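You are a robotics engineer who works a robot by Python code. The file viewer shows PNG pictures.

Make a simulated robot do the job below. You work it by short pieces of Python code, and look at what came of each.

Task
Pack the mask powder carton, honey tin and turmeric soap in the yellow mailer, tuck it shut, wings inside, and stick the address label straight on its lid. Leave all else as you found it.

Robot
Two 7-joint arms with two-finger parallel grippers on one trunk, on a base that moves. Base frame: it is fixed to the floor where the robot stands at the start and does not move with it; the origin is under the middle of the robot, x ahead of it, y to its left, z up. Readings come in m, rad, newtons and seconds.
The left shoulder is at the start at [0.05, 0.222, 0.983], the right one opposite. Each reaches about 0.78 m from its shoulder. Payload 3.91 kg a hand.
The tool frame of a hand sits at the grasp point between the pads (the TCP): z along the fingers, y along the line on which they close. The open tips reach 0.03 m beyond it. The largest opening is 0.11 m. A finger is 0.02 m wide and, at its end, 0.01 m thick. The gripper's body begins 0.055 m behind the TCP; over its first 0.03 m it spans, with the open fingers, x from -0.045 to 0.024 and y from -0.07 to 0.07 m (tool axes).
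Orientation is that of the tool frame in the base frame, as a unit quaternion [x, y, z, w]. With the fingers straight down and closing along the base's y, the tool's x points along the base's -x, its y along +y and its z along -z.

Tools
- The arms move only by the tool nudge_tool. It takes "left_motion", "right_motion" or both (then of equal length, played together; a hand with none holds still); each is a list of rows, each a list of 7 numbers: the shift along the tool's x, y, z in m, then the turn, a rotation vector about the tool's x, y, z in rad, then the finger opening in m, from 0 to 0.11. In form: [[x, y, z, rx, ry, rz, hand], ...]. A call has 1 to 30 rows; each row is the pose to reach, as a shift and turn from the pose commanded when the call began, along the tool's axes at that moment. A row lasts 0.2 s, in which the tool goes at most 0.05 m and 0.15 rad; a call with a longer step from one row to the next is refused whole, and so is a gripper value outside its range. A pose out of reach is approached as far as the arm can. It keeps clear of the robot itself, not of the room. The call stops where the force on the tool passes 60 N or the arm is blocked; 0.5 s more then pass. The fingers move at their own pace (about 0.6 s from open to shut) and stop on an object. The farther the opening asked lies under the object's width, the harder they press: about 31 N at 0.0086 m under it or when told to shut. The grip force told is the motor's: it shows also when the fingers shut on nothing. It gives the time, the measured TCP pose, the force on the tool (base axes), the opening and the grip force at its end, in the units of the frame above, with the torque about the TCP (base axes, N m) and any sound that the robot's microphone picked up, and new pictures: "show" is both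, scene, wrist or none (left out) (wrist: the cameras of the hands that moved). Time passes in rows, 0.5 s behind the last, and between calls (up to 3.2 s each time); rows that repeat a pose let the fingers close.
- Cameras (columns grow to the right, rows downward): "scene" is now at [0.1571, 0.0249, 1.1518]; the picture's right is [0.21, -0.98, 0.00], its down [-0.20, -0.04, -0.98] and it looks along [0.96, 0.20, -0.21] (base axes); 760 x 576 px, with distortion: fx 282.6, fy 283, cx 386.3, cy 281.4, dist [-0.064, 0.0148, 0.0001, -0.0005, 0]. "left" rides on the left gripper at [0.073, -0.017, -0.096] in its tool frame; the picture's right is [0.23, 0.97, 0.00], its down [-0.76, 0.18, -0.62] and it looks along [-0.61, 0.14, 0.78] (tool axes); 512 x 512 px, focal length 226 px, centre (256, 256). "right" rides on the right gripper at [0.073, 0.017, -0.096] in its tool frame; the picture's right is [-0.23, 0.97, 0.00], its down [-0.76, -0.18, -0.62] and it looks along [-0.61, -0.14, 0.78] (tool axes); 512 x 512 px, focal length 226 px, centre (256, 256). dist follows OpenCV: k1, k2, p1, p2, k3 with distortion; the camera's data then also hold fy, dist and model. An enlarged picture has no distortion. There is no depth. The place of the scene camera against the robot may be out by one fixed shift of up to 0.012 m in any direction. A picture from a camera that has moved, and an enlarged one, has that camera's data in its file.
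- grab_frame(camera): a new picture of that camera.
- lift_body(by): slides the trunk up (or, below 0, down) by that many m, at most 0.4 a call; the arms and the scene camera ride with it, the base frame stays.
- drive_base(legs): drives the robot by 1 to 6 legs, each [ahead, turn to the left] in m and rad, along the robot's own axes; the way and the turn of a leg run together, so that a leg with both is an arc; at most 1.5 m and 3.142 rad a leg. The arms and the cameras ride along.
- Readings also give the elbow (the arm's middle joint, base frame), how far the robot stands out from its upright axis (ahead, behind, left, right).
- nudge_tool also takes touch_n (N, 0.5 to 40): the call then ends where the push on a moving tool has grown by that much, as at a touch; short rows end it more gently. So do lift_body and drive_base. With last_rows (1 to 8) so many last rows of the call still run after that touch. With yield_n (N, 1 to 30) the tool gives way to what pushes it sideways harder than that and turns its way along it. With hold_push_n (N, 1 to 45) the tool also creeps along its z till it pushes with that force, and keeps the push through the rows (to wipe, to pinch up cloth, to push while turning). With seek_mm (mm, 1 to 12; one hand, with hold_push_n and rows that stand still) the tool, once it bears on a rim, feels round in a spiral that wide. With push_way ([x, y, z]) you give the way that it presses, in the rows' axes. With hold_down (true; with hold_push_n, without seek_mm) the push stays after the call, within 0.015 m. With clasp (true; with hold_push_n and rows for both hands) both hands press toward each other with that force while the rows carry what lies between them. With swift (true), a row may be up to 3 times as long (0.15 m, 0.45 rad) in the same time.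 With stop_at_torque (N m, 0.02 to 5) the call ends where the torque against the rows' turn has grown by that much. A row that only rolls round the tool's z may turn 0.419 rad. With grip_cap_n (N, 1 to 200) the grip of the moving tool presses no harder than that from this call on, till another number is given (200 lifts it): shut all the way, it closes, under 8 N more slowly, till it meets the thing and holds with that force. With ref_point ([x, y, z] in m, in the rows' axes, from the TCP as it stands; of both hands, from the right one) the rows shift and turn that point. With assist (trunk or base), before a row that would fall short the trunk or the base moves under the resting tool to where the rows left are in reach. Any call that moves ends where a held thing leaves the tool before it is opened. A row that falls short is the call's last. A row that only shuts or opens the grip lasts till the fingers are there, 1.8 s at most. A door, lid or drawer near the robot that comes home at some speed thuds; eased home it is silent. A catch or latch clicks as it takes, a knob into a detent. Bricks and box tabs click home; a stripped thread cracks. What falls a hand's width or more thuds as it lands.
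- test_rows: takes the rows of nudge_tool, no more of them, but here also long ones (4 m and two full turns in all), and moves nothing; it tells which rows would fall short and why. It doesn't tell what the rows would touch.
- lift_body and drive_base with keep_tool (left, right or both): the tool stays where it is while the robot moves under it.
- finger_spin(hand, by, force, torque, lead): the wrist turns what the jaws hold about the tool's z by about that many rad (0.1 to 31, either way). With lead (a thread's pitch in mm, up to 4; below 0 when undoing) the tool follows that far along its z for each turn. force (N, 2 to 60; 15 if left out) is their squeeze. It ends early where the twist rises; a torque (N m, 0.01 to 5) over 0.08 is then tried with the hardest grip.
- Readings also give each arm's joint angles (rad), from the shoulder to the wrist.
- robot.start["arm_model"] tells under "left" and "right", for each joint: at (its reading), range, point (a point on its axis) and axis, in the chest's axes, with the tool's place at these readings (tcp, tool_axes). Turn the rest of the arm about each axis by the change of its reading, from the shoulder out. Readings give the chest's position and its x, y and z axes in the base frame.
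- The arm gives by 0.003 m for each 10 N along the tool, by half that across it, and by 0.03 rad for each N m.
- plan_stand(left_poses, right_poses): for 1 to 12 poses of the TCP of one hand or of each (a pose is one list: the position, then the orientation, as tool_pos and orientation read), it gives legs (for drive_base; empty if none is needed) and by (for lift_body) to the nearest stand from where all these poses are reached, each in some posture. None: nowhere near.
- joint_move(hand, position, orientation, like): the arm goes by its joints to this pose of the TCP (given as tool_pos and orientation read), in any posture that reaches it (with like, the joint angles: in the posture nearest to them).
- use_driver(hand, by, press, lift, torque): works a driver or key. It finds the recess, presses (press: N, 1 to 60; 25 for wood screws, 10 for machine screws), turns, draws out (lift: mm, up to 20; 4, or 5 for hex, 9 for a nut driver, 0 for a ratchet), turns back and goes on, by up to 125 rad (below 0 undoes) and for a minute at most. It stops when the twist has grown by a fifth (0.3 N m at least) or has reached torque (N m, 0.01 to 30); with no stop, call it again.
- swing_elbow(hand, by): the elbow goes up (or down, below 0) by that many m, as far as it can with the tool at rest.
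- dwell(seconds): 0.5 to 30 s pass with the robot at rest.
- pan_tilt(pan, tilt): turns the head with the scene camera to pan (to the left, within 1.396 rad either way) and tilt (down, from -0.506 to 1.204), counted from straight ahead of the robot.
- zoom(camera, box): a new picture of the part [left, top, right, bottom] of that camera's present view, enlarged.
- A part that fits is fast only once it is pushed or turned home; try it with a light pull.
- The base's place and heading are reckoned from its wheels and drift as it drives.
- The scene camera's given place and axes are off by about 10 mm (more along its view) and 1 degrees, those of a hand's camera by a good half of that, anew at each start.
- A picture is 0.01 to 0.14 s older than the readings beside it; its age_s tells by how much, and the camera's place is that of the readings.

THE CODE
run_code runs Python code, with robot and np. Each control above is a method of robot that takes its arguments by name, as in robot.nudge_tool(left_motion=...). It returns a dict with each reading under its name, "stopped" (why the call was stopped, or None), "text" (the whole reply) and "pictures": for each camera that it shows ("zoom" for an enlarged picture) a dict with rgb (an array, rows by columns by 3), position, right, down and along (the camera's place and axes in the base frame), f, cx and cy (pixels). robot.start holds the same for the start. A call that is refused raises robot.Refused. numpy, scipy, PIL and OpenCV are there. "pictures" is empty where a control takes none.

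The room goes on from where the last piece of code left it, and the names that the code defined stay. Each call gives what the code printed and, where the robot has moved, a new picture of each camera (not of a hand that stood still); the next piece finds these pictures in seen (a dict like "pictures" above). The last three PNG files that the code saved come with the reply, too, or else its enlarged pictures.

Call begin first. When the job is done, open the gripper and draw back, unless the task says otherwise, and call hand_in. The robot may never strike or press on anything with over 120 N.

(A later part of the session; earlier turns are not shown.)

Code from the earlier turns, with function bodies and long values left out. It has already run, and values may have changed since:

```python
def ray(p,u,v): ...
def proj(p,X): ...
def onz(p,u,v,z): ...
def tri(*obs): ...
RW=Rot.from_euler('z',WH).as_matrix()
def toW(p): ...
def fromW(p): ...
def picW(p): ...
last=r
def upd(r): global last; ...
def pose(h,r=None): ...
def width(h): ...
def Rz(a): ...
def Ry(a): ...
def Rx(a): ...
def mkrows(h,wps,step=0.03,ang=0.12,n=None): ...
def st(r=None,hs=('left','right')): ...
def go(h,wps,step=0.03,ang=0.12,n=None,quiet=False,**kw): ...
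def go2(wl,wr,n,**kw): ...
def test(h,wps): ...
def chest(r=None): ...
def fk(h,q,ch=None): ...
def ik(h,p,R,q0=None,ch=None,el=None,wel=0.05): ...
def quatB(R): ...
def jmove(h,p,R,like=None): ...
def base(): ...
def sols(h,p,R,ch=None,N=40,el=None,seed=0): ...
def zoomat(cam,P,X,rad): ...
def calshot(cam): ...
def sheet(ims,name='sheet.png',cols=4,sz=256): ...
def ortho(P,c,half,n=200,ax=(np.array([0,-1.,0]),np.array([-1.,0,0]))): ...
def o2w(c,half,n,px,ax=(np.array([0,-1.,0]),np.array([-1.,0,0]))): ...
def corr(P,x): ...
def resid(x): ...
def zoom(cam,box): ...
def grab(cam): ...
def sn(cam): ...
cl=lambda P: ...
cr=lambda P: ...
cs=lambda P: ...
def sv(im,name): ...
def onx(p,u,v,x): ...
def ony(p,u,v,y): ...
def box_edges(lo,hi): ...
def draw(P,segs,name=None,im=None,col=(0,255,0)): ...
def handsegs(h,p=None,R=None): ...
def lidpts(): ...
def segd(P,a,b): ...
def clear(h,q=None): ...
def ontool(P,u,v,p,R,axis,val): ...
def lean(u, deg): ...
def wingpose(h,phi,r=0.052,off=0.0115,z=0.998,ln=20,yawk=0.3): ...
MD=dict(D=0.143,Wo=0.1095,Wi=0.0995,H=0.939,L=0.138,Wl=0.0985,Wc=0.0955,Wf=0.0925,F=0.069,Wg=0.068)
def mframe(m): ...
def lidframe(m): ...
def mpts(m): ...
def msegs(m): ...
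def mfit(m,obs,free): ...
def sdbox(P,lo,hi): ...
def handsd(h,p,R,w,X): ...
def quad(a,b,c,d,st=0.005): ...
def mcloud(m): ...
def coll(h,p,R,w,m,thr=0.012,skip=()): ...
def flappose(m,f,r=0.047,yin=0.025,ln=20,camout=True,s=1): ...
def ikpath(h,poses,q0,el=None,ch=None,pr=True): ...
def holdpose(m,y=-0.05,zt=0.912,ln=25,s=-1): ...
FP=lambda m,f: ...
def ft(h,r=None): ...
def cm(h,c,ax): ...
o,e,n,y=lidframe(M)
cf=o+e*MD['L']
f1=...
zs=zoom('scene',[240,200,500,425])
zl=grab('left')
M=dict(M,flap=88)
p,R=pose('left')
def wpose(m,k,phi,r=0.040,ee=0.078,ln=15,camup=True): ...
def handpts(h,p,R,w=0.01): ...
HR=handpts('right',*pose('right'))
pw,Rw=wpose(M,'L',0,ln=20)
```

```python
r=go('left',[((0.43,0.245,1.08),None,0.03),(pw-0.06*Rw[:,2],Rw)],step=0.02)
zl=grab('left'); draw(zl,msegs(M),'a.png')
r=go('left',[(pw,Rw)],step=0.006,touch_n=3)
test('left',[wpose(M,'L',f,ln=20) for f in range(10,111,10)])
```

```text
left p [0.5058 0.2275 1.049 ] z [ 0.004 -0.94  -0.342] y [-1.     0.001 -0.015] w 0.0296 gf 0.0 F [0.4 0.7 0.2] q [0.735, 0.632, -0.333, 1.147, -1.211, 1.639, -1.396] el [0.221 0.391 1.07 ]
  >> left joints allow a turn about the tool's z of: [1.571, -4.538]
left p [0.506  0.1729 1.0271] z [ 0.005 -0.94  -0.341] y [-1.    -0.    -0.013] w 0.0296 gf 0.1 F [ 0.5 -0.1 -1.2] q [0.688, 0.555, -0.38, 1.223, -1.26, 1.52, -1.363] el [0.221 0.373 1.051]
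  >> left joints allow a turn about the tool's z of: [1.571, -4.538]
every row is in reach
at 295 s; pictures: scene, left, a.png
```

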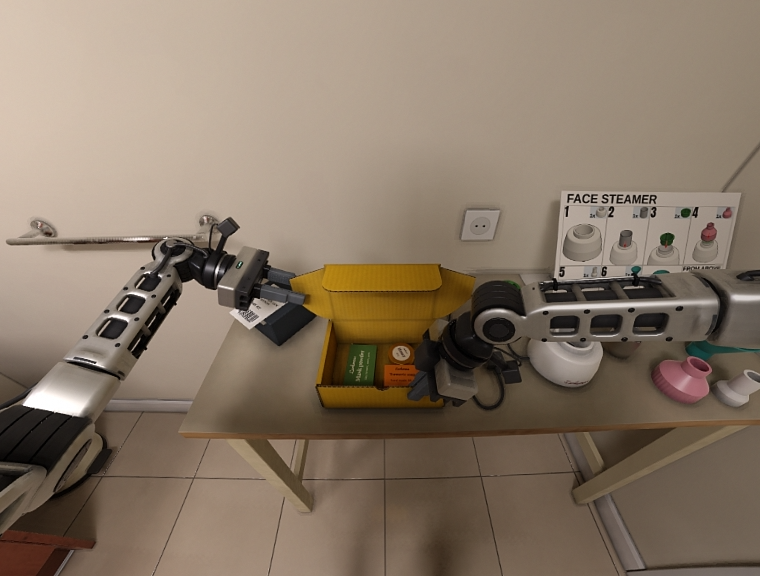

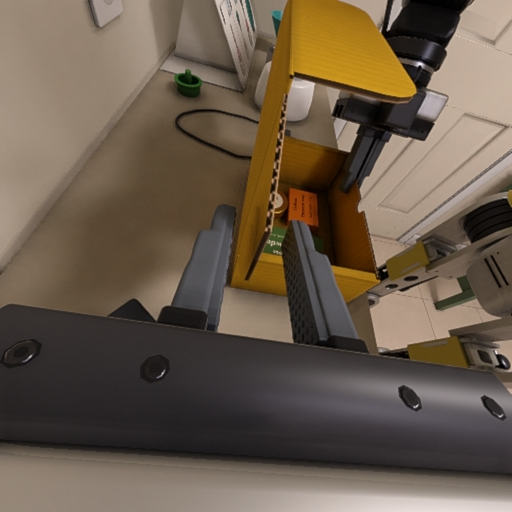

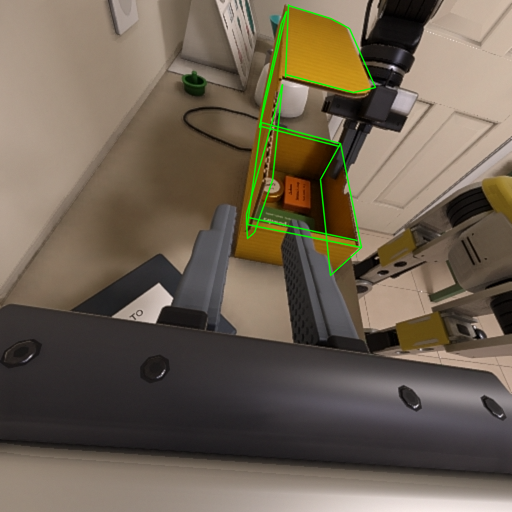

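```python
r=go('left',[(pw,Rw,0.0)],n=[6]); print(ft('left'),ft('right'))
o,e,n,y=lidframe(M); cw=o+y*MD['Wc']
ims=[]
for f0,f1 in((0,30),(30,60),(60,85),(85,100),(100,110)):
    fs=list(np.linspace(f0,f1,int(abs(f1-f0)/4)+2)[1:])+[f1]*3
    r=go('left',[wpose(M,'L',f,ln=20) for f in fs],n=[1]*len(fs),quiet=True); print(f1,cm('left',cw,e),ft('left'),ft('right'),width('left'),last['left_joint angles'])
    ims.append(grab('left')['rgb'])
    if r['stopped'] or np.linalg.norm(ft('left')[0])>12: break
sheet(ims,cols=3,sz=340)
zs=zoom('scene',[240,200,500,425])
draw(zs,msegs(dict(M,wL=f1)),'a.png')
```

```text
left p [0.507  0.1723 1.0262] z [ 0.009 -0.94  -0.34 ] y [-1.    -0.004 -0.017] w 0.0022 gf 31.2 F [ 1.7  2.7 -0.2] q [0.688, 0.555, -0.38, 1.223, -1.264, 1.515, -1.365] el [0.221 0.373 1.051]
  >> left joints allow a turn about the tool's z of: [1.571, -4.538]
(array([ 1.7,  2.7, -0.2]), array([ 0.04, -0.12,  0.14])) (array([-1.7, -2.4, -0.8]), array([ 0.02, -0.03,  0.02]))
30 -0.07 (array([2. , 2.4, 0.2]), array([-0.06, -0.21,  0.13])) (array([-2.3, -2.7, -0.1]), array([ 0.18, -0.06,  0.04])) 0.0022 [0.243, 0.693, -0.237, 1.861, -1.569, 0.913, -0.834]
60 -0.115 (array([ 2.5,  2.1, -0.5]), array([-0.02, -0.2 ,  0.1 ])) (array([-2.4, -2.1, -0.9]), array([ 0.2 , -0.04,  0.13])) 0.0022 [-0.026, 0.41, -0.201, 2.243, -2.615, 0.848, -0.077]
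85 -0.055 (array([2.9, 2.6, 0. ]), array([ 0.13, -0.17,  0.19])) (array([-1.8, -2.1, -0.7]), array([0.12, 0.01, 0.08])) 0.0022 [-0.113, -0.023, -0.113, 2.293, -2.873, 0.99, -0.276]
Traceback (most recent call last):
  File "code53", line 7, in <module>
    r=go('left',[wpose(M,'L',f,ln=20) for f in fs],n=[1]*len(fs),quiet=True); print(f1,cm('left',cw,e),ft('left'),ft('right'),width('left'),last['left_joint angles'])
  File "code8", line 40, in go
    r=upd(robot.nudge_tool(**{h+'_motion':rows},**kw)); GR[h]=rows[-1][6]
          ~~~~~~~~~~~~~~~~^^^^^^^^^^^^^^^^^^^^^^^^^^^
Refused: row 1 steps farther than a row can; nothing moved
at 303 s; pictures: scene, left
```

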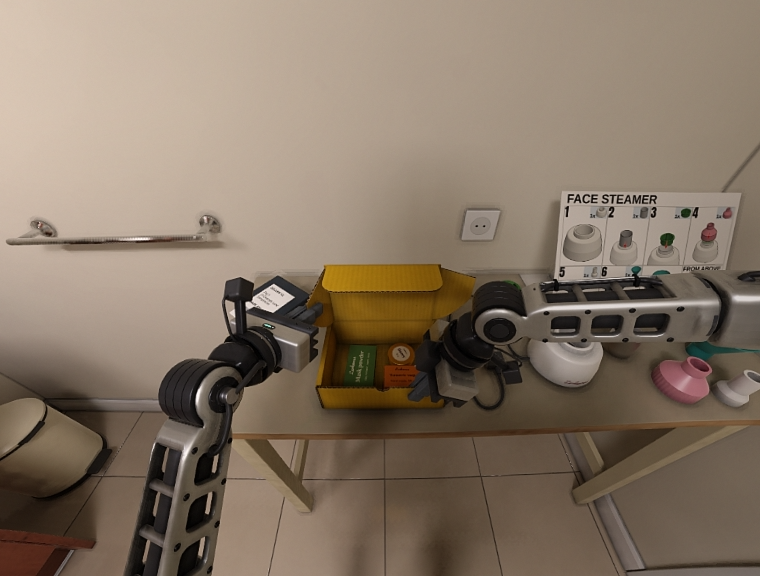

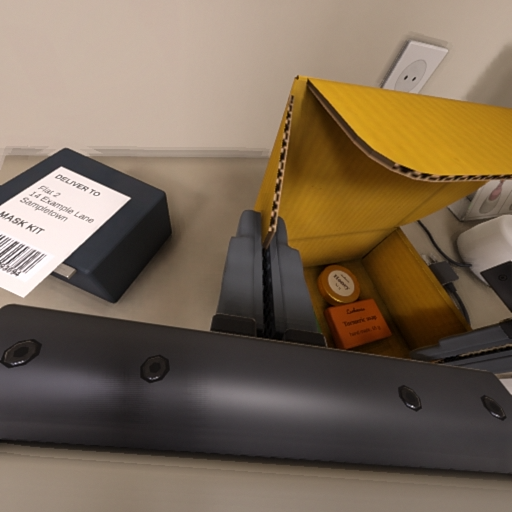

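```python
st(); p,R=pose('left'); print(np.degrees(np.arctan2(R[0,2],-R[1,2])))
for el in([0.05,0.5,1.2],[0.2,0.42,1.3]):
    for q0 in(last['left_joint angles'],[1.2,1,-1.5,2.2,0.5,-0.9,2.5]):
        print(el); ikpath('left',[wpose(M,'L',f,ln=20) for f in(70,85,100,110)],q0,el=np.array(el))
```

```text
left p [0.4417 0.1291 1.0275] z [ 0.882 -0.333 -0.334] y [-0.355 -0.935 -0.005] w 0.0022 gf 31.6 F [2.9 2.6 0. ] q [-0.113, -0.023, -0.113, 2.293, -2.873, 0.99, -0.276] el [0.028 0.213 0.941]
right p [ 0.3636 -0.0556  0.9393] z [ 0.002  0.424 -0.906] y [-1.    -0.002 -0.003] w 0.0028 gf 30.9 F [-1.8 -2.1 -0.7] q [1.412, 0.696, -1.831, 1.972, 1.438, -0.869, -0.309] el [ 0.277 -0.396  1.197]
  >> left hand out of reach, approached as far as the arm can: row 4 (row 4: the arm would meet the robot's body; short by 0.007 m and 0.087 rad) | left joints allow a turn about the tool's z of: [2.793, 0.0]
69.3276403476045
[0.05, 0.5, 1.2]
[-0.14 -0.27 -0.    2.3  -2.84  1.04 -0.55] el [0.024 0.142 0.952] wr [0.273 0.189 1.089] err 0.0 0.003 mar 0.02
[-0.27 -0.38 -0.03  2.27 -2.84  0.77 -0.62] el [-0.012  0.11   0.967] wr [0.256 0.168 1.059] err 0.017 0.187 mar 0.02
[-0.37 -0.38 -0.1   2.19 -2.84  0.44 -0.61] el [-0.037  0.109  0.974] wr [0.245 0.143 1.025] err 0.034 0.381 mar 0.02
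[-0.4  -0.38 -0.14  2.1  -2.84  0.21 -0.62] el [-0.045  0.108  0.977] wr [0.242 0.123 1.001] err 0.044 0.512 mar 0.02
[0.05, 0.5, 1.2]
[-0.11  0.05 -0.16  2.3   0.22 -0.96  2.98] el [0.03  0.235 0.941] wr [0.273 0.188 1.089] err 0.0 0.0 mar 0.02
[-0.22 -0.33 -0.24  2.29 -0.26 -0.87  2.98] el [0.    0.12  0.961] wr [0.259 0.125 1.089] err 0.0 0.0 mar 0.02
[-0.26 -0.38 -0.25  2.27 -0.35 -0.78  2.98] el [-0.009  0.106  0.968] wr [0.256 0.115 1.083] err 0.018 0.22 mar 0.02
[-0.26 -0.38 -0.25  2.25 -0.38 -0.76  2.98] el [-0.008  0.106  0.968] wr [0.258 0.114 1.08 ] err 0.032 0.386 mar 0.02
[0.2, 0.42, 1.3]
[-0.14 -0.29  0.01  2.3  -2.84  1.05 -0.57] el [0.024 0.138 0.953] wr [0.273 0.188 1.089] err 0.0 0.002 mar 0.02
[-0.27 -0.38 -0.03  2.27 -2.84  0.77 -0.62] el [-0.012  0.11   0.967] wr [0.256 0.168 1.059] err 0.017 0.187 mar 0.02
[-0.37 -0.38 -0.1   2.19 -2.84  0.44 -0.61] el [-0.037  0.109  0.974] wr [0.245 0.143 1.025] err 0.034 0.381 mar 0.02
[-0.4  -0.38 -0.14  2.1  -2.84  0.21 -0.62] el [-0.045  0.108  0.977] wr [0.242 0.123 1.001] err 0.044 0.512 mar 0.02
[0.2, 0.42, 1.3]
[-0.11  0.05 -0.16  2.3   0.22 -0.96  2.98] el [0.03  0.235 0.941] wr [0.273 0.188 1.089] err 0.0 0.0 mar 0.02
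[-0.22 -0.33 -0.24  2.29 -0.26 -0.87  2.98] el [0.    0.12  0.961] wr [0.259 0.125 1.089] err 0.0 0.0 mar 0.02
[-0.26 -0.38 -0.25  2.27 -0.35 -0.78  2.98] el [-0.008  0.106  0.968] wr [0.257 0.115 1.083] err 0.018 0.22 mar 0.02
[-0.26 -0.38 -0.25  2.25 -0.38 -0.76  2.98] el [-0.008  0.106  0.968] wr [0.258 0.114 1.08 ] err 0.032 0.386 mar 0.02
at 303 s; pictures: none, as the robot has not moved
```

```python
r=go('left',[wpose(M,'L',f,ln=20) for f in(65,60,55,50)],n=[1]*4)
p,R=pose('left')
r=go('left',[(p,R,0.04)],n=[4])
zl=grab('left'); zs=zoom('scene',[240,200,500,425])
r=go('left',[(p-0.05*R[:,2]+[0,0.01,0.02],R,0.04),((0.44,0.25,1.12),Rz(-15)@R)],step=0.015)
draw(zl,msegs(dict(M,wL=50)),'a.png')
for el in([0.15,0.5,1.2],[0.2,0.42,1.3]):
    print(el); ikpath('left',[wpose(M,'L',f,ln=20) for f in(110,100,85,70,50,35)],[1.0,1,-1.5,2.2,-1.3,-1.2,-1.5],el=np.array(el))
zs=zoom('scene',[240,200,500,425]); draw(zs,msegs(dict(M,wL=50)),'b.png')
```

```text
left p [0.4543 0.1463 1.0277] z [ 0.728 -0.601 -0.331] y [-0.639 -0.769 -0.011] w 0.0022 gf 30.9 F [0.9 3.7 0.8] q [0.01, 0.298, -0.028, 2.149, -2.253, 0.998, -0.49] el [0.063 0.31  0.952]
  >> left joints allow a turn about the tool's z of: [3.84, -1.222]
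left p [0.4538 0.146  1.0254] z [ 0.717 -0.609 -0.338] y [-0.648 -0.761 -0.003] w 0.04 gf 0.0 F [ 0.6  0.2 -0.8] q [0.014, 0.302, -0.031, 2.149, -2.246, 1.009, -0.487] el [0.065 0.31  0.957]
  >> left joints allow a turn about the tool's z of: [3.84, -1.222]
left p [0.4394 0.2483 1.1208] z [ 0.549 -0.769 -0.327] y [-0.815 -0.579 -0.008] w 0.04 gf 0.2 F [ 0.1  0.1 -0.6] q [0.182, 0.621, 0.269, 2.021, -1.578, 1.311, -0.66] el [0.105 0.402 1.008]
  >> left joints allow a turn about the tool's z of: [2.269, -3.665]
[0.15, 0.5, 1.2]
[ 0.94  0.36 -1.52  2.03 -0.28 -1.99 -1.52] el [0.274 0.307 1.073] wr [0.273 0.019 1.089] err 0.0 0.0 mar 0.02
[ 1.03  0.51 -1.63  2.16 -0.23 -1.83 -1.48] el [0.273 0.349 1.1  ] wr [0.262 0.061 1.089] err 0.0 0.0 mar 0.18
[ 1.07  0.75 -1.69  2.28 -0.25 -1.46 -1.5 ] el [0.245 0.411 1.129] wr [0.259 0.125 1.089] err 0.0 0.0 mar 0.24
[ 1.13  0.98 -1.73  2.29 -0.27 -1.   -1.53] el [0.206 0.459 1.161] wr [0.273 0.188 1.089] err 0.0 0.0 mar 0.22
[ 1.21  1.17 -1.73  2.15 -0.31 -0.34 -1.55] el [0.168 0.489 1.19 ] wr [0.316 0.262 1.09 ] err 0.0 0.0 mar 0.37
[ 1.21  1.18 -1.66  1.94 -0.32  0.13 -1.6 ] el [0.166 0.49  1.193] wr [0.364 0.306 1.09 ] err 0.0 0.0 mar 0.57
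[0.2, 0.42, 1.3]
[ 0.94  0.36 -1.53  2.03 -0.28 -1.99 -1.52] el [0.275 0.308 1.074] wr [0.273 0.019 1.089] err 0.0 0.0 mar 0.02
[ 1.33  0.45 -1.93  2.16 -0.   -1.86 -1.19] el [0.309 0.334 1.168] wr [0.262 0.061 1.089] err 0.0 0.0 mar 0.15
[ 1.53  0.61 -2.17  2.28 -0.11 -1.53 -1.12] el [0.295 0.38  1.22 ] wr [0.259 0.125 1.089] err 0.0 0.0 mar 0.24
[ 1.71  0.78 -2.39  2.29 -0.32 -1.13 -1.07] el [0.263 0.423 1.257] wr [0.273 0.188 1.089] err 0.0 0.0 mar 0.18
[ 1.87  0.95 -2.55  2.15 -0.81 -0.57 -0.78] el [0.221 0.458 1.279] wr [0.316 0.262 1.09 ] err 0.0 0.0 mar 0.02
[ 1.89  0.98 -2.55  1.94 -1.79 -0.38  0.09] el [0.215 0.463 1.281] wr [0.364 0.306 1.09 ] err 0.0 0.0 mar 0.02
at 309 s; pictures: scene, left, a.png, b.png
```

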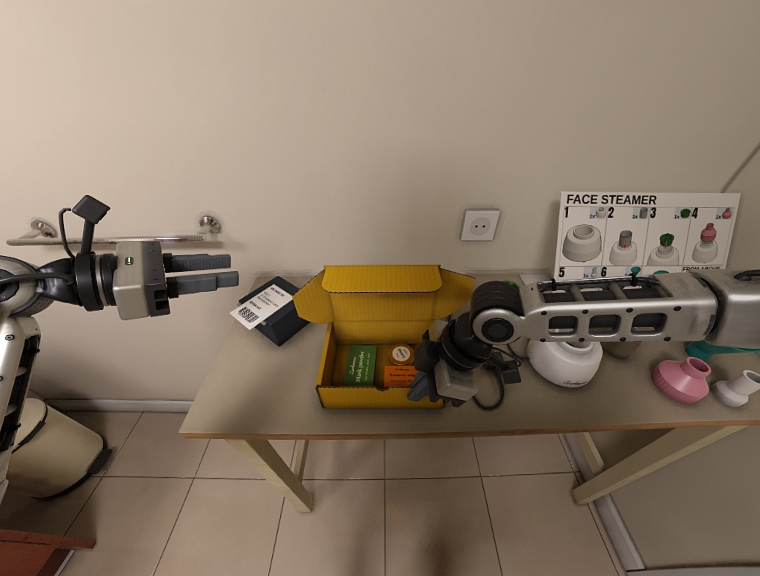

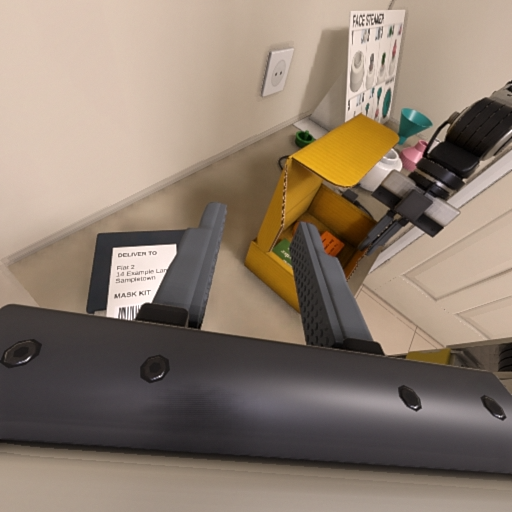

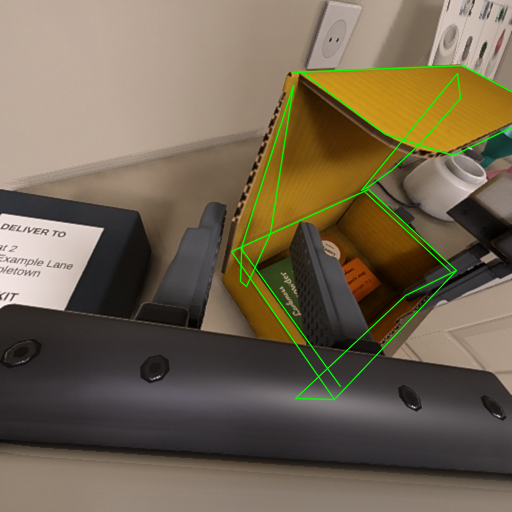

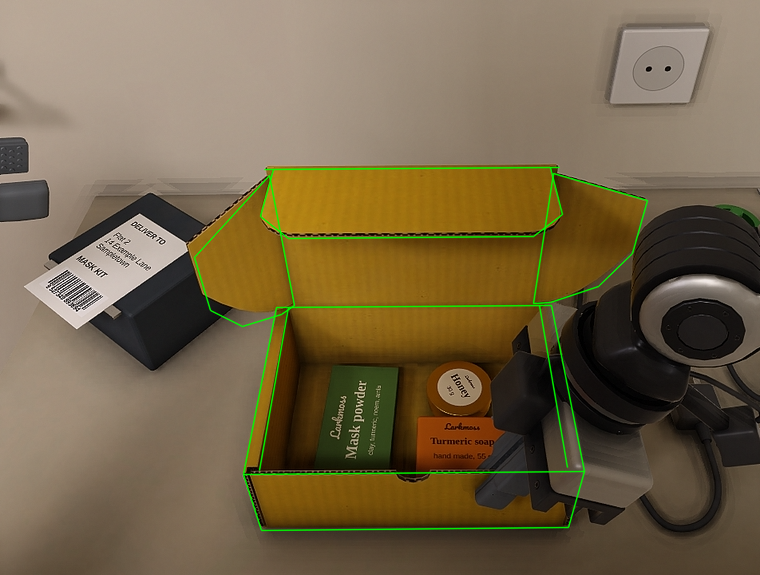

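```python
M=mfit(dict(M,wL=42),[(zs,dict(wL1=(187,248))),(zl,dict(wL1=(234,222),wL2=(227,279)))],['wL']) if False else dict(M,wL=41)
r=upd(robot.swing_elbow(hand='left',by=0.2)); st(r,('left',))
pw,Rw=wpose(M,'L',41,ln=20)
r=go('left',[(pw-0.05*Rw[:,2],Rw,0.035)],step=0.015)
zl=grab('left'); draw(zl,msegs(M),'a.png')
test('left',[(pw,Rw)]+[wpose(M,'L',f,ln=20) for f in range(45,106,5)])
```

```text
left p [0.4396 0.2486 1.1212] z [ 0.551 -0.769 -0.325] y [-0.814 -0.58  -0.007] w 0.04 gf 0.1 F [-0.   0.2  0.6] q [0.375, 1.457, -0.503, 2.023, -0.735, 0.506, -1.084] el [0.076 0.517 1.204]
left p [0.4299 0.1917 1.0426] z [ 0.618 -0.71  -0.336] y [-0.758 -0.652 -0.018] w 0.035 gf 0.1 F [ 0.1  1.  -0.3] q [0.508, 1.326, -0.895, 2.131, -1.419, 0.176, -0.581] el [0.096 0.506 1.167]
  >> left joints allow a turn about the tool's z of: [2.443, -6.283]
every row is in reach
at 313 s; pictures: scene, left, a.png
```

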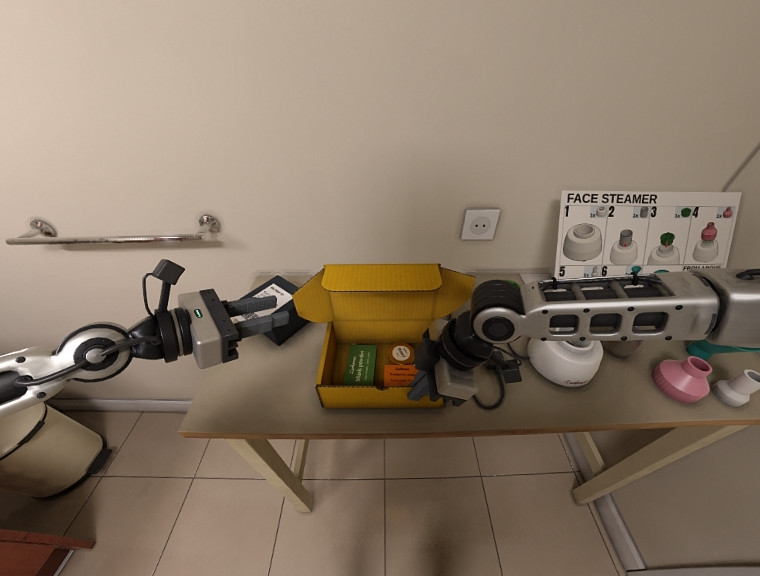

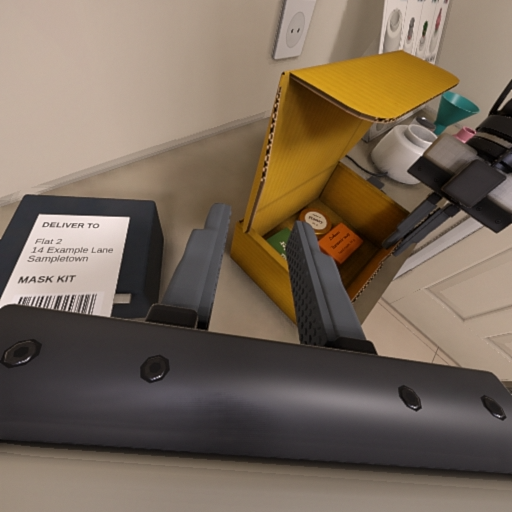

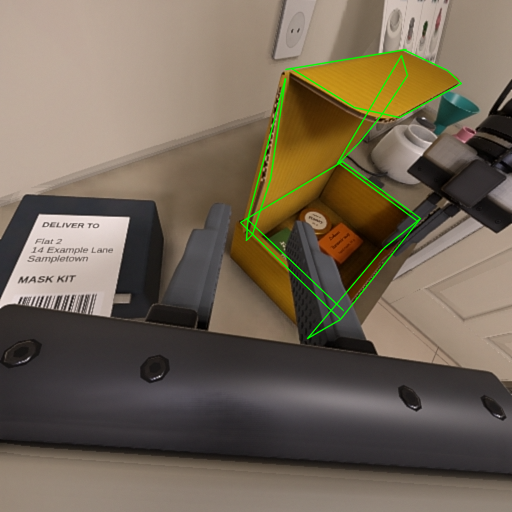

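```python
r=go('left',[(pw,Rw)],step=0.006,touch_n=3)
r=upd(robot.swing_elbow(hand='left',by=0.09)); st(r,('left',))
test('left',[(pw,Rw)]+[wpose(M,'L',f,ln=20) for f in range(45,106,5)])
def foldwing(h,k,stages,ln=20):
    o,e,n,y=lidframe(M); s=1 if k=='L' else -1; cw=o+s*y*MD['Wc']; oh='right' if h=='left' else 'left'
    for f0,f1 in zip(stages[:-1],stages[1:]):
        fs=list(np.linspace(f0,f1,int(abs(f1-f0)/4)+2)[1:])+[f1]*2
        r=go(h,[wpose(M,k,f,ln=ln) for f in fs],n=[1]*len(fs),quiet=True)
        p,R=pose(h); got=np.degrees(np.arctan2(R[0,2],-s*R[1,2]))
        print(f1,round(got,1),cm(h,cw,e),ft(h)[0],ft(oh)[0],width(h),last[h+'_joint angles'],toW(last[h+'_elbow']).round(3))
        if r['stopped'] or np.linalg.norm(ft(h)[0])>12 or abs(got-f1)>3: st(r,(h,)); return False
    return True
```

```text
left p [0.461  0.1525 1.0258] z [ 0.62  -0.709 -0.336] y [-0.755 -0.655 -0.01 ] w 0.035 gf 0.1 F [0.6 0.1 0.7] q [0.592, 1.117, -0.953, 2.03, -1.873, 0.251, -0.19] el [0.132 0.483 1.127]
  >> left joints allow a turn about the tool's z of: [3.84, -3.84]
left p [0.4612 0.1527 1.0259] z [ 0.62  -0.709 -0.336] y [-0.755 -0.655 -0.01 ] w 0.035 gf 0.1 F [-0.2 -0.  -0.2] q [1.091, 1.187, -1.55, 2.032, -2.637, 0.063, 0.71] el [0.157 0.489 1.179]
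  >> left hand out of reach, approached as far as the arm can: row 1
left hand would fall short: row 8, 9, 10, 11, 12, 13, 14 (row 8: the arm would meet the robot's body; short by 0.007 m and 0.105 rad; another posture of the arm reaches the last pose; with assist the robot looks for a place from which the rows are in reach)
at 317 s; pictures: scene, left
```

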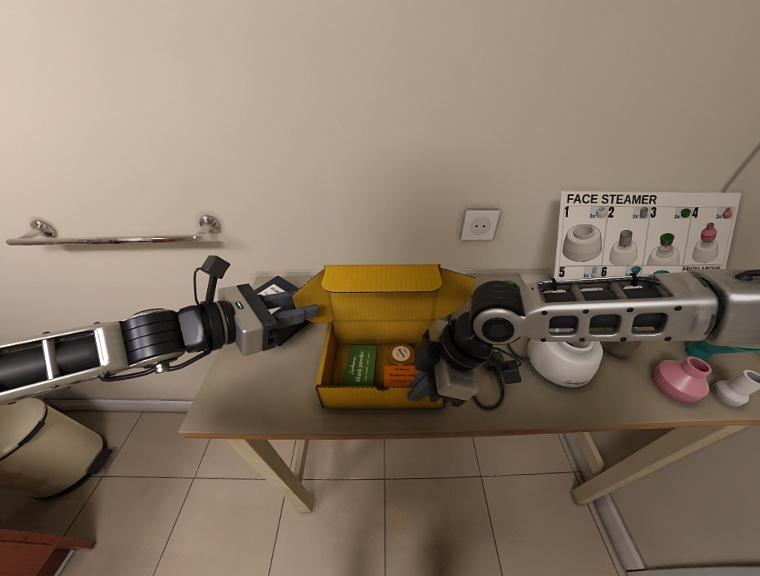

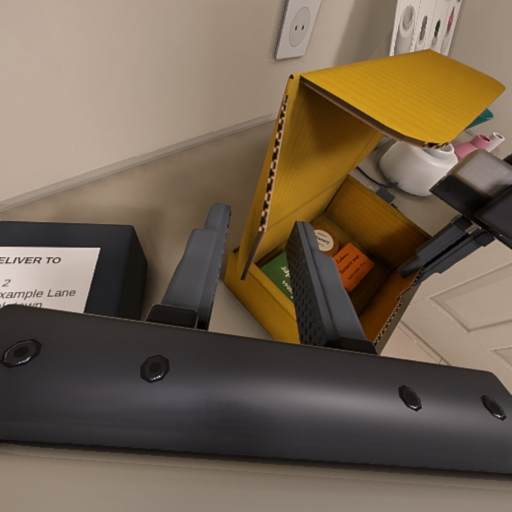

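```python
r=go('left',[(pw-0.06*Rw[:,2],Rw),(pw-0.07*Rw[:,2]+[0,0.02,0.04],Rw)],step=0.015)
pj,Rj=wpose(M,'L',52,ln=20); pj=pw-0.07*Rw[:,2]+[0,0.01,0.04]
q,ep,er,pts=ik('left',pj,Rj,[1.1,1.3,-1.6,2.2,-0.3,-0.4,-1.55]); print(q,ep,pts[3])
r=jmove('left',pj,Rj,like=q)
test('left',[(pw-0.05*Rw[:,2],Rw),(pw,Rw)]+[wpose(M,'L',f,ln=20) for f in range(45,106,5)])
r=go('left',[(pw-0.05*Rw[:,2],Rw)],step=0.015)
r=go('left',[(pw,Rw)],step=0.006,touch_n=3)
test('left',[wpose(M,'L',f,ln=20) for f in range(45,106,5)])
```

```text
left p [0.4187 0.2271 1.0902] z [ 0.621 -0.71  -0.333] y [-0.754 -0.657 -0.004] w 0.035 gf 0.1 F [ 0.3  0.1 -0.4] q [-0.11, 1.356, -0.099, 2.182, -1.211, 0.372, -0.703] el [0.056 0.514 1.17 ]
  >> left joints allow a turn about the tool's z of: [2.443, -4.014]
[ 1.2971  1.5203 -1.6531  2.3294  0.2548 -0.1984 -2.0408] 1.8303424949377255e-05 [0.0768 0.5194 1.2284]
left p [0.4182 0.2138 1.0889] z [ 0.744 -0.581 -0.33 ] y [-0.617 -0.787 -0.008] w 0.035 gf 0.0 F [0.2 0.3 0.7] q [1.367, 1.518, -1.719, 2.325, 0.246, -0.194, -2.03] el [0.079 0.518 1.226]
every row is in reach
left p [0.4291 0.1919 1.0436] z [ 0.62  -0.708 -0.338] y [-0.754 -0.657 -0.008] w 0.035 gf 0.2 F [ 0.7  0.2 -0.4] q [1.326, 1.375, -1.792, 2.143, 0.216, 0.023, -2.108] el [0.115 0.508 1.215]
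  >> left joints allow a turn about the tool's z of: [2.443, -6.283]
left p [0.462  0.1545 1.0272] z [ 0.621 -0.707 -0.338] y [-0.753 -0.658 -0.007] w 0.035 gf 0.1 F [-0.6 -0.5  0.4] q [1.183, 1.192, -1.642, 2.039, 0.197, -0.061, -2.093] el [0.162 0.491 1.187]
  >> left joints allow a turn about the tool's z of: [2.618, -6.283]
every row is in reach
at 328 s; pictures: scene
```

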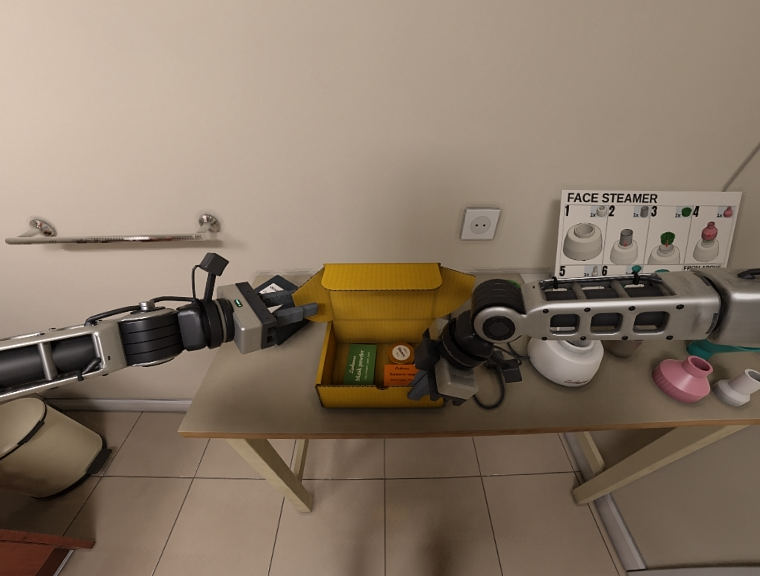

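```python
r=go('left',[(pw,Rw,0.0)],n=[6])
ok=foldwing('left','L',[41,60,80,95,105])
zs=zoom('scene',[240,200,500,425]); draw(zs,msegs(dict(M,wL=105)),'a.png')
```

```text
left p [0.4618 0.1551 1.026 ] z [ 0.624 -0.707 -0.332] y [-0.753 -0.658 -0.013] w 0.0021 gf 31.2 F [0.9 0.7 0.5] q [1.148, 1.192, -1.611, 2.035, 0.18, -0.059, -2.093] el [0.159 0.495 1.186]
  >> left joints allow a turn about the tool's z of: [2.618, -6.283]
60 60.2 -0.048 [1.6 1.5 0.2] [-2.2 -2.3  0.1] 0.0021 [0.658, 1.073, -1.155, 2.241, -0.08, -0.625, -1.944] [0.146 0.477 1.123]
80 79.8 -0.101 [ 1.   3.2 -0.2] [-1.7 -2.4 -1.3] 0.0021 [0.557, 0.773, -1.124, 2.295, -0.297, -1.21, -1.906] [0.169 0.421 1.053]
95 95.2 -0.123 [2.9 3.7 0.5] [-3.2 -3.1 -0.8] 0.0021 [0.555, 0.508, -1.154, 2.213, -0.464, -1.58, -1.909] [0.19  0.354 1.013]
105 105.0 -0.056 [2.5 2.7 0. ] [-2.9 -2.5 -0.2] 0.0021 [0.564, 0.351, -1.164, 2.107, -0.571, -1.756, -1.894] [0.201 0.31  1.   ]
at 336 s; pictures: scene, left, a.png
```

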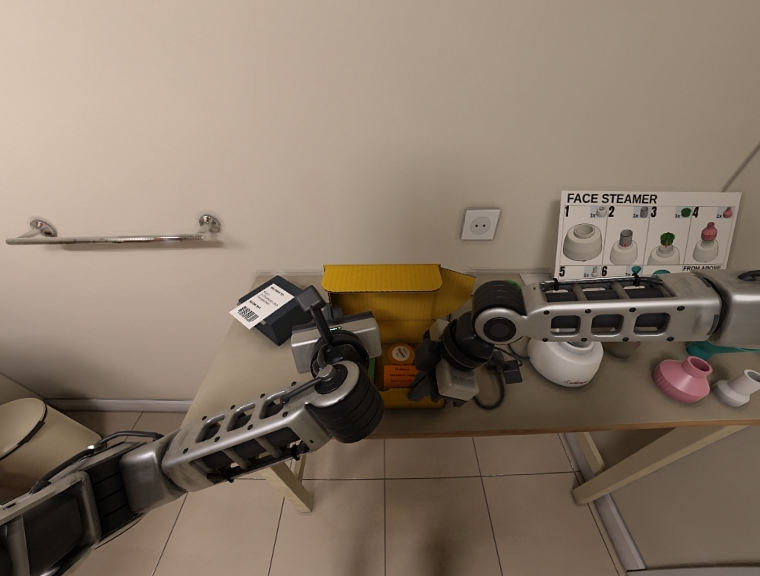

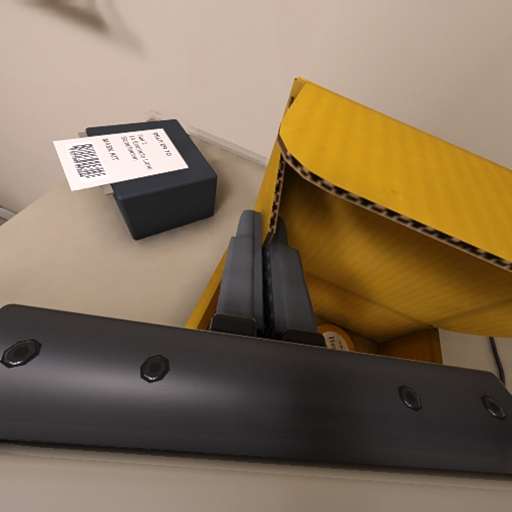

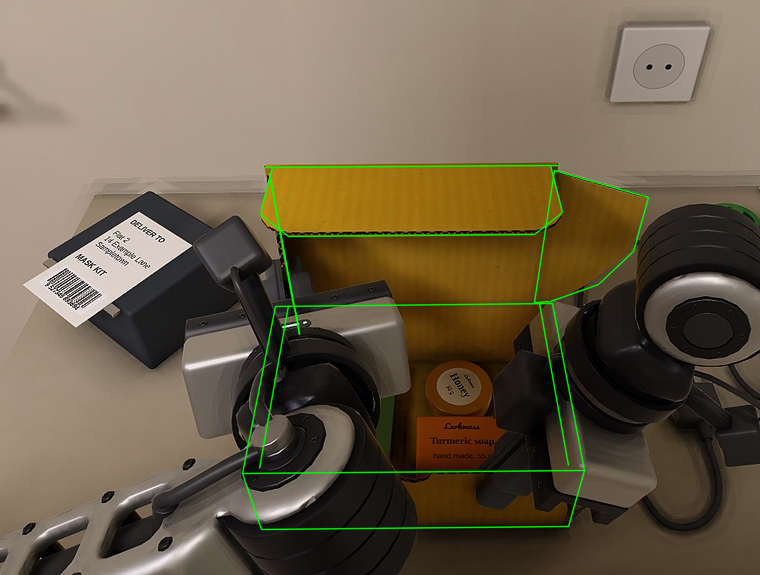

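```python
ok=foldwing('left','L',[105,80])
p,R=pose('left')
r=go('left',[(p,R,0.035)],n=[4])
r=go('left',[(p-0.04*R[:,2],R)],step=0.01)
def clamppose(m,k,ytip,w=0.047,gap=0.004,ee=0.078,ln=8):
    o,e,n,y=lidframe(m); s=1 if k=='L' else -1; l=np.radians(ln)
    z=-(s*y*np.cos(l)+e*np.sin(l)); x=e*np.cos(l)-s*y*np.sin(l)
    tip=o+s*y*(MD['Wc']+ytip)+e*ee+n*(w/2-gap); R=np.array([x,np.cross(z,x),z]).T
    return tip-0.03*z,R
pc,Rc=clamppose(M,'L',0.05)
r=go('left',[((0.415,0.19,1.05),wpose(M,'L',55,ln=20)[1],0.047),(pc,Rc)],step=0.015,ang=0.09)
zl=grab('left'); zs=zoom('scene',[240,200,500,425]); draw(zl,msegs(dict(M,wL=75)),'a.png'); draw(zs,msegs(dict(M,wL=75)),'b.png')
```

```text
80 80.0 -0.019 [1.8 2.7 0.7] [-2.6 -3.6 -1.2] 0.0021 [0.559, 0.775, -1.122, 2.299, -0.286, -1.213, -1.906] [0.171 0.416 1.055]
left p [0.4378 0.1156 1.0274] z [ 0.929 -0.164 -0.332] y [-0.174 -0.985  0.   ] w 0.0352 gf 0.0 F [ 0.2  0.2 -0.6] q [0.559, 0.773, -1.122, 2.299, -0.288, -1.215, -1.906] el [0.169 0.418 1.054]
  >> left joints allow a turn about the tool's z of: [2.269, -2.793]
left p [0.4033 0.1224 1.0387] z [ 0.929 -0.164 -0.332] y [-0.174 -0.985  0.   ] w 0.0352 gf 0.0 F [-0.5 -0.5 -0.1] q [0.506, 0.831, -1.134, 2.44, -0.33, -1.295, -1.902] el [0.152 0.431 1.055]
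  >> left joints allow a turn about the tool's z of: [2.094, -3.142]
left p [0.4856 0.1829 1.0193] z [-0.009 -0.991 -0.134] y [-1.     0.01  -0.008] w 0.0469 gf 0.0 F [ 0.4  0.3 -0.7] q [1.176, 0.883, -1.597, 1.189, -0.117, 1.218, -1.957] el [0.231 0.441 1.161]
  >> left joints allow a turn about the tool's z of: [1.222, -5.236]
at 344 s; pictures: scene, left, a.png, b.png
```

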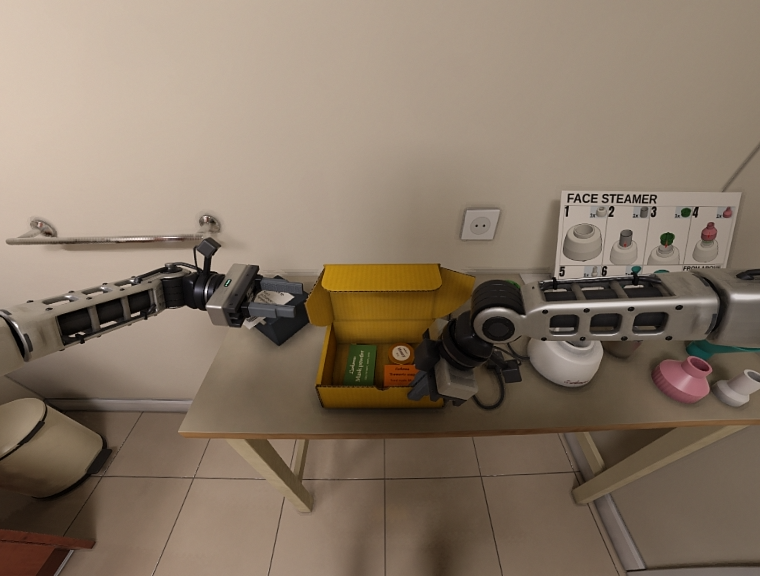

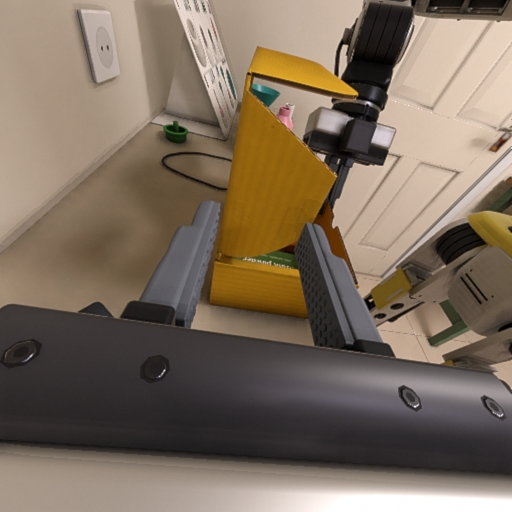

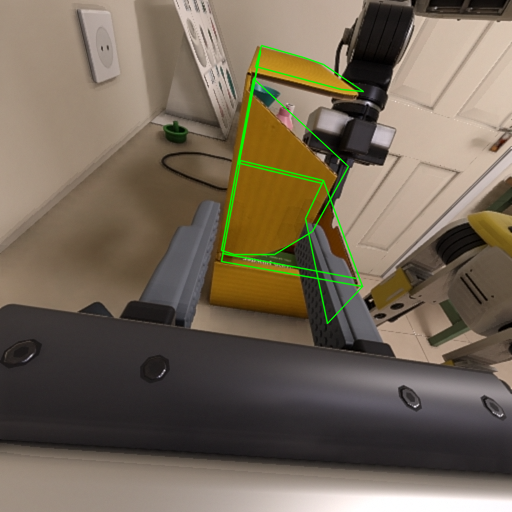

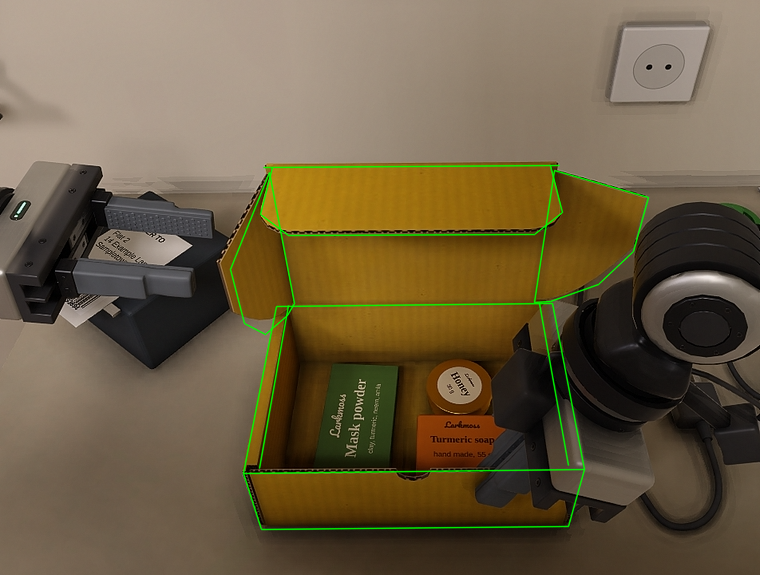

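```python
M=mfit(dict(M,wL=68),[(zs,dict(FLt=(244,467),BLt=(275,306),BRt=(553,303),lidL=(265,164),lidR=(558,163),wL1=(219,262),wL2=(234,309),wR1=(648,195))),(zl,dict(wL1=(337,176),lidR=(259,46),lidL=(249,73),BLt=(215,262)))],['x','y','yaw','lid','wL','wR'])
M['flap']=86
def clampto(h,k,ys,w=0.047,gap=0.004):
    oh='right' if h=='left' else 'left'
    for yt in ys:
        r=go(h,[(*clamppose(M,k,yt,w=w,gap=gap),w)],step=0.004,quiet=True); print(yt,ft(h)[0],ft(oh)[0],width(h),last[h+'_joint angles'])
        if r['stopped'] or np.linalg.norm(ft(h)[0])>12: break
clampto('left','L',[0.035,0.01,-0.01],gap=0.005)
zl=grab('left'); sv(zl['rgb'],'a.png')
clampto('left','L',[-0.025,-0.036],gap=0.005)
zs=zoom('scene',[240,200,500,425]); draw(zs,msegs(dict(M,wL=132)),'b.png')
```

```text
{'x': 0.5102, 'y': 0.0076, 'yaw': -0.4849, 'lid': 89.0358, 'wL': 67.1478, 'wR': -0.8817, 'flap': 88} rms 1.89
0.035 [ 0.2  0.9 -0.3] [-0.  -0.9 -1. ] 0.0469 [1.206, 0.853, -1.628, 1.192, -0.101, 1.182, -1.958]
0.01 [-0.4  1.9  0.6] [ 0.3  0.4 -0.7] 0.0471 [1.197, 0.829, -1.618, 1.244, -0.108, 1.1, -1.95]
-0.01 [ 0.9  2.7 -0.6] [-0.  -0.9 -0.8] 0.0471 [1.19, 0.794, -1.609, 1.248, -0.112, 1.072, -1.944]
-0.025 [0.  2.3 0.4] [ 0.3 -2.2 -0.4] 0.0471 [1.192, 0.773, -1.609, 1.276, -0.124, 1.025, -1.93]
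-0.036 [-1.3  1.8  0.3] [ 1.   0.1 -0.4] 0.0471 [1.189, 0.766, -1.602, 1.292, -0.127, 0.995, -1.934]
at 351 s; pictures: scene, left, a.png, b.png
```

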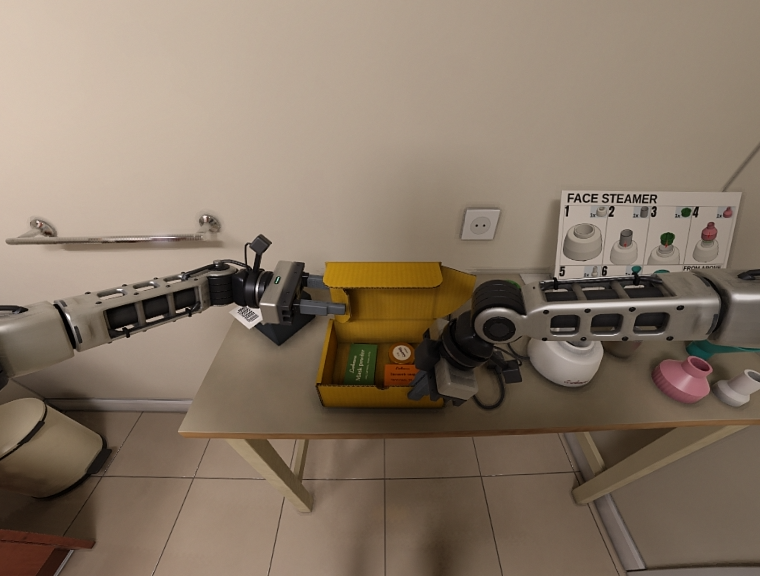

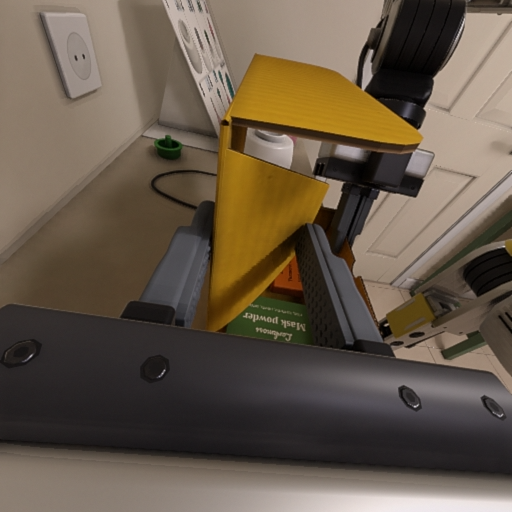

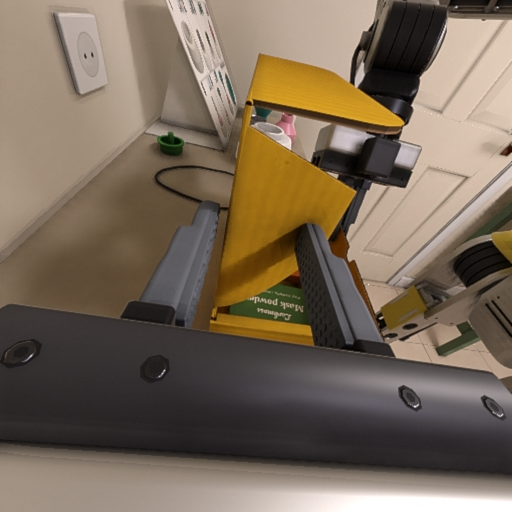

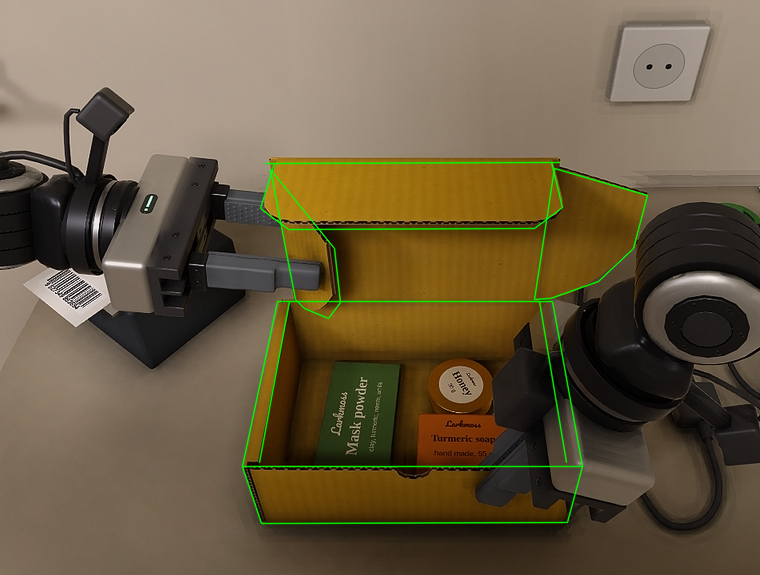

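```python
clampto('left','L',[-0.044],gap=0.005)
zs1=zoom('scene',[300,250,400,330]); sv(draw(zs1,msegs(dict(M,wL=135))),'a.png')
clampto('left','L',[0.0,0.05],gap=0.006)
zs=zoom('scene',[240,200,500,425]); draw(zs,msegs(dict(M,wL=97)),'b.png')
zl=grab('left')
```

```text
-0.044 [ 0.   1.8 -0.6] [ 0.6 -2.1 -1.2] 0.0475 [1.189, 0.747, -1.602, 1.297, -0.129, 0.974, -1.92]
0.0 [ 0.  -0.2  0.2] [-0.1  0.6 -1.2] 0.0469 [1.192, 0.812, -1.613, 1.248, -0.115, 1.084, -1.944]
0.05 [-0.2  0.1  0. ] [ 0.3  0.4 -0.5] 0.0469 [1.18, 0.86, -1.592, 1.159, -0.124, 1.22, -1.955]
at 357 s; pictures: scene, left, a.png, b.png
```

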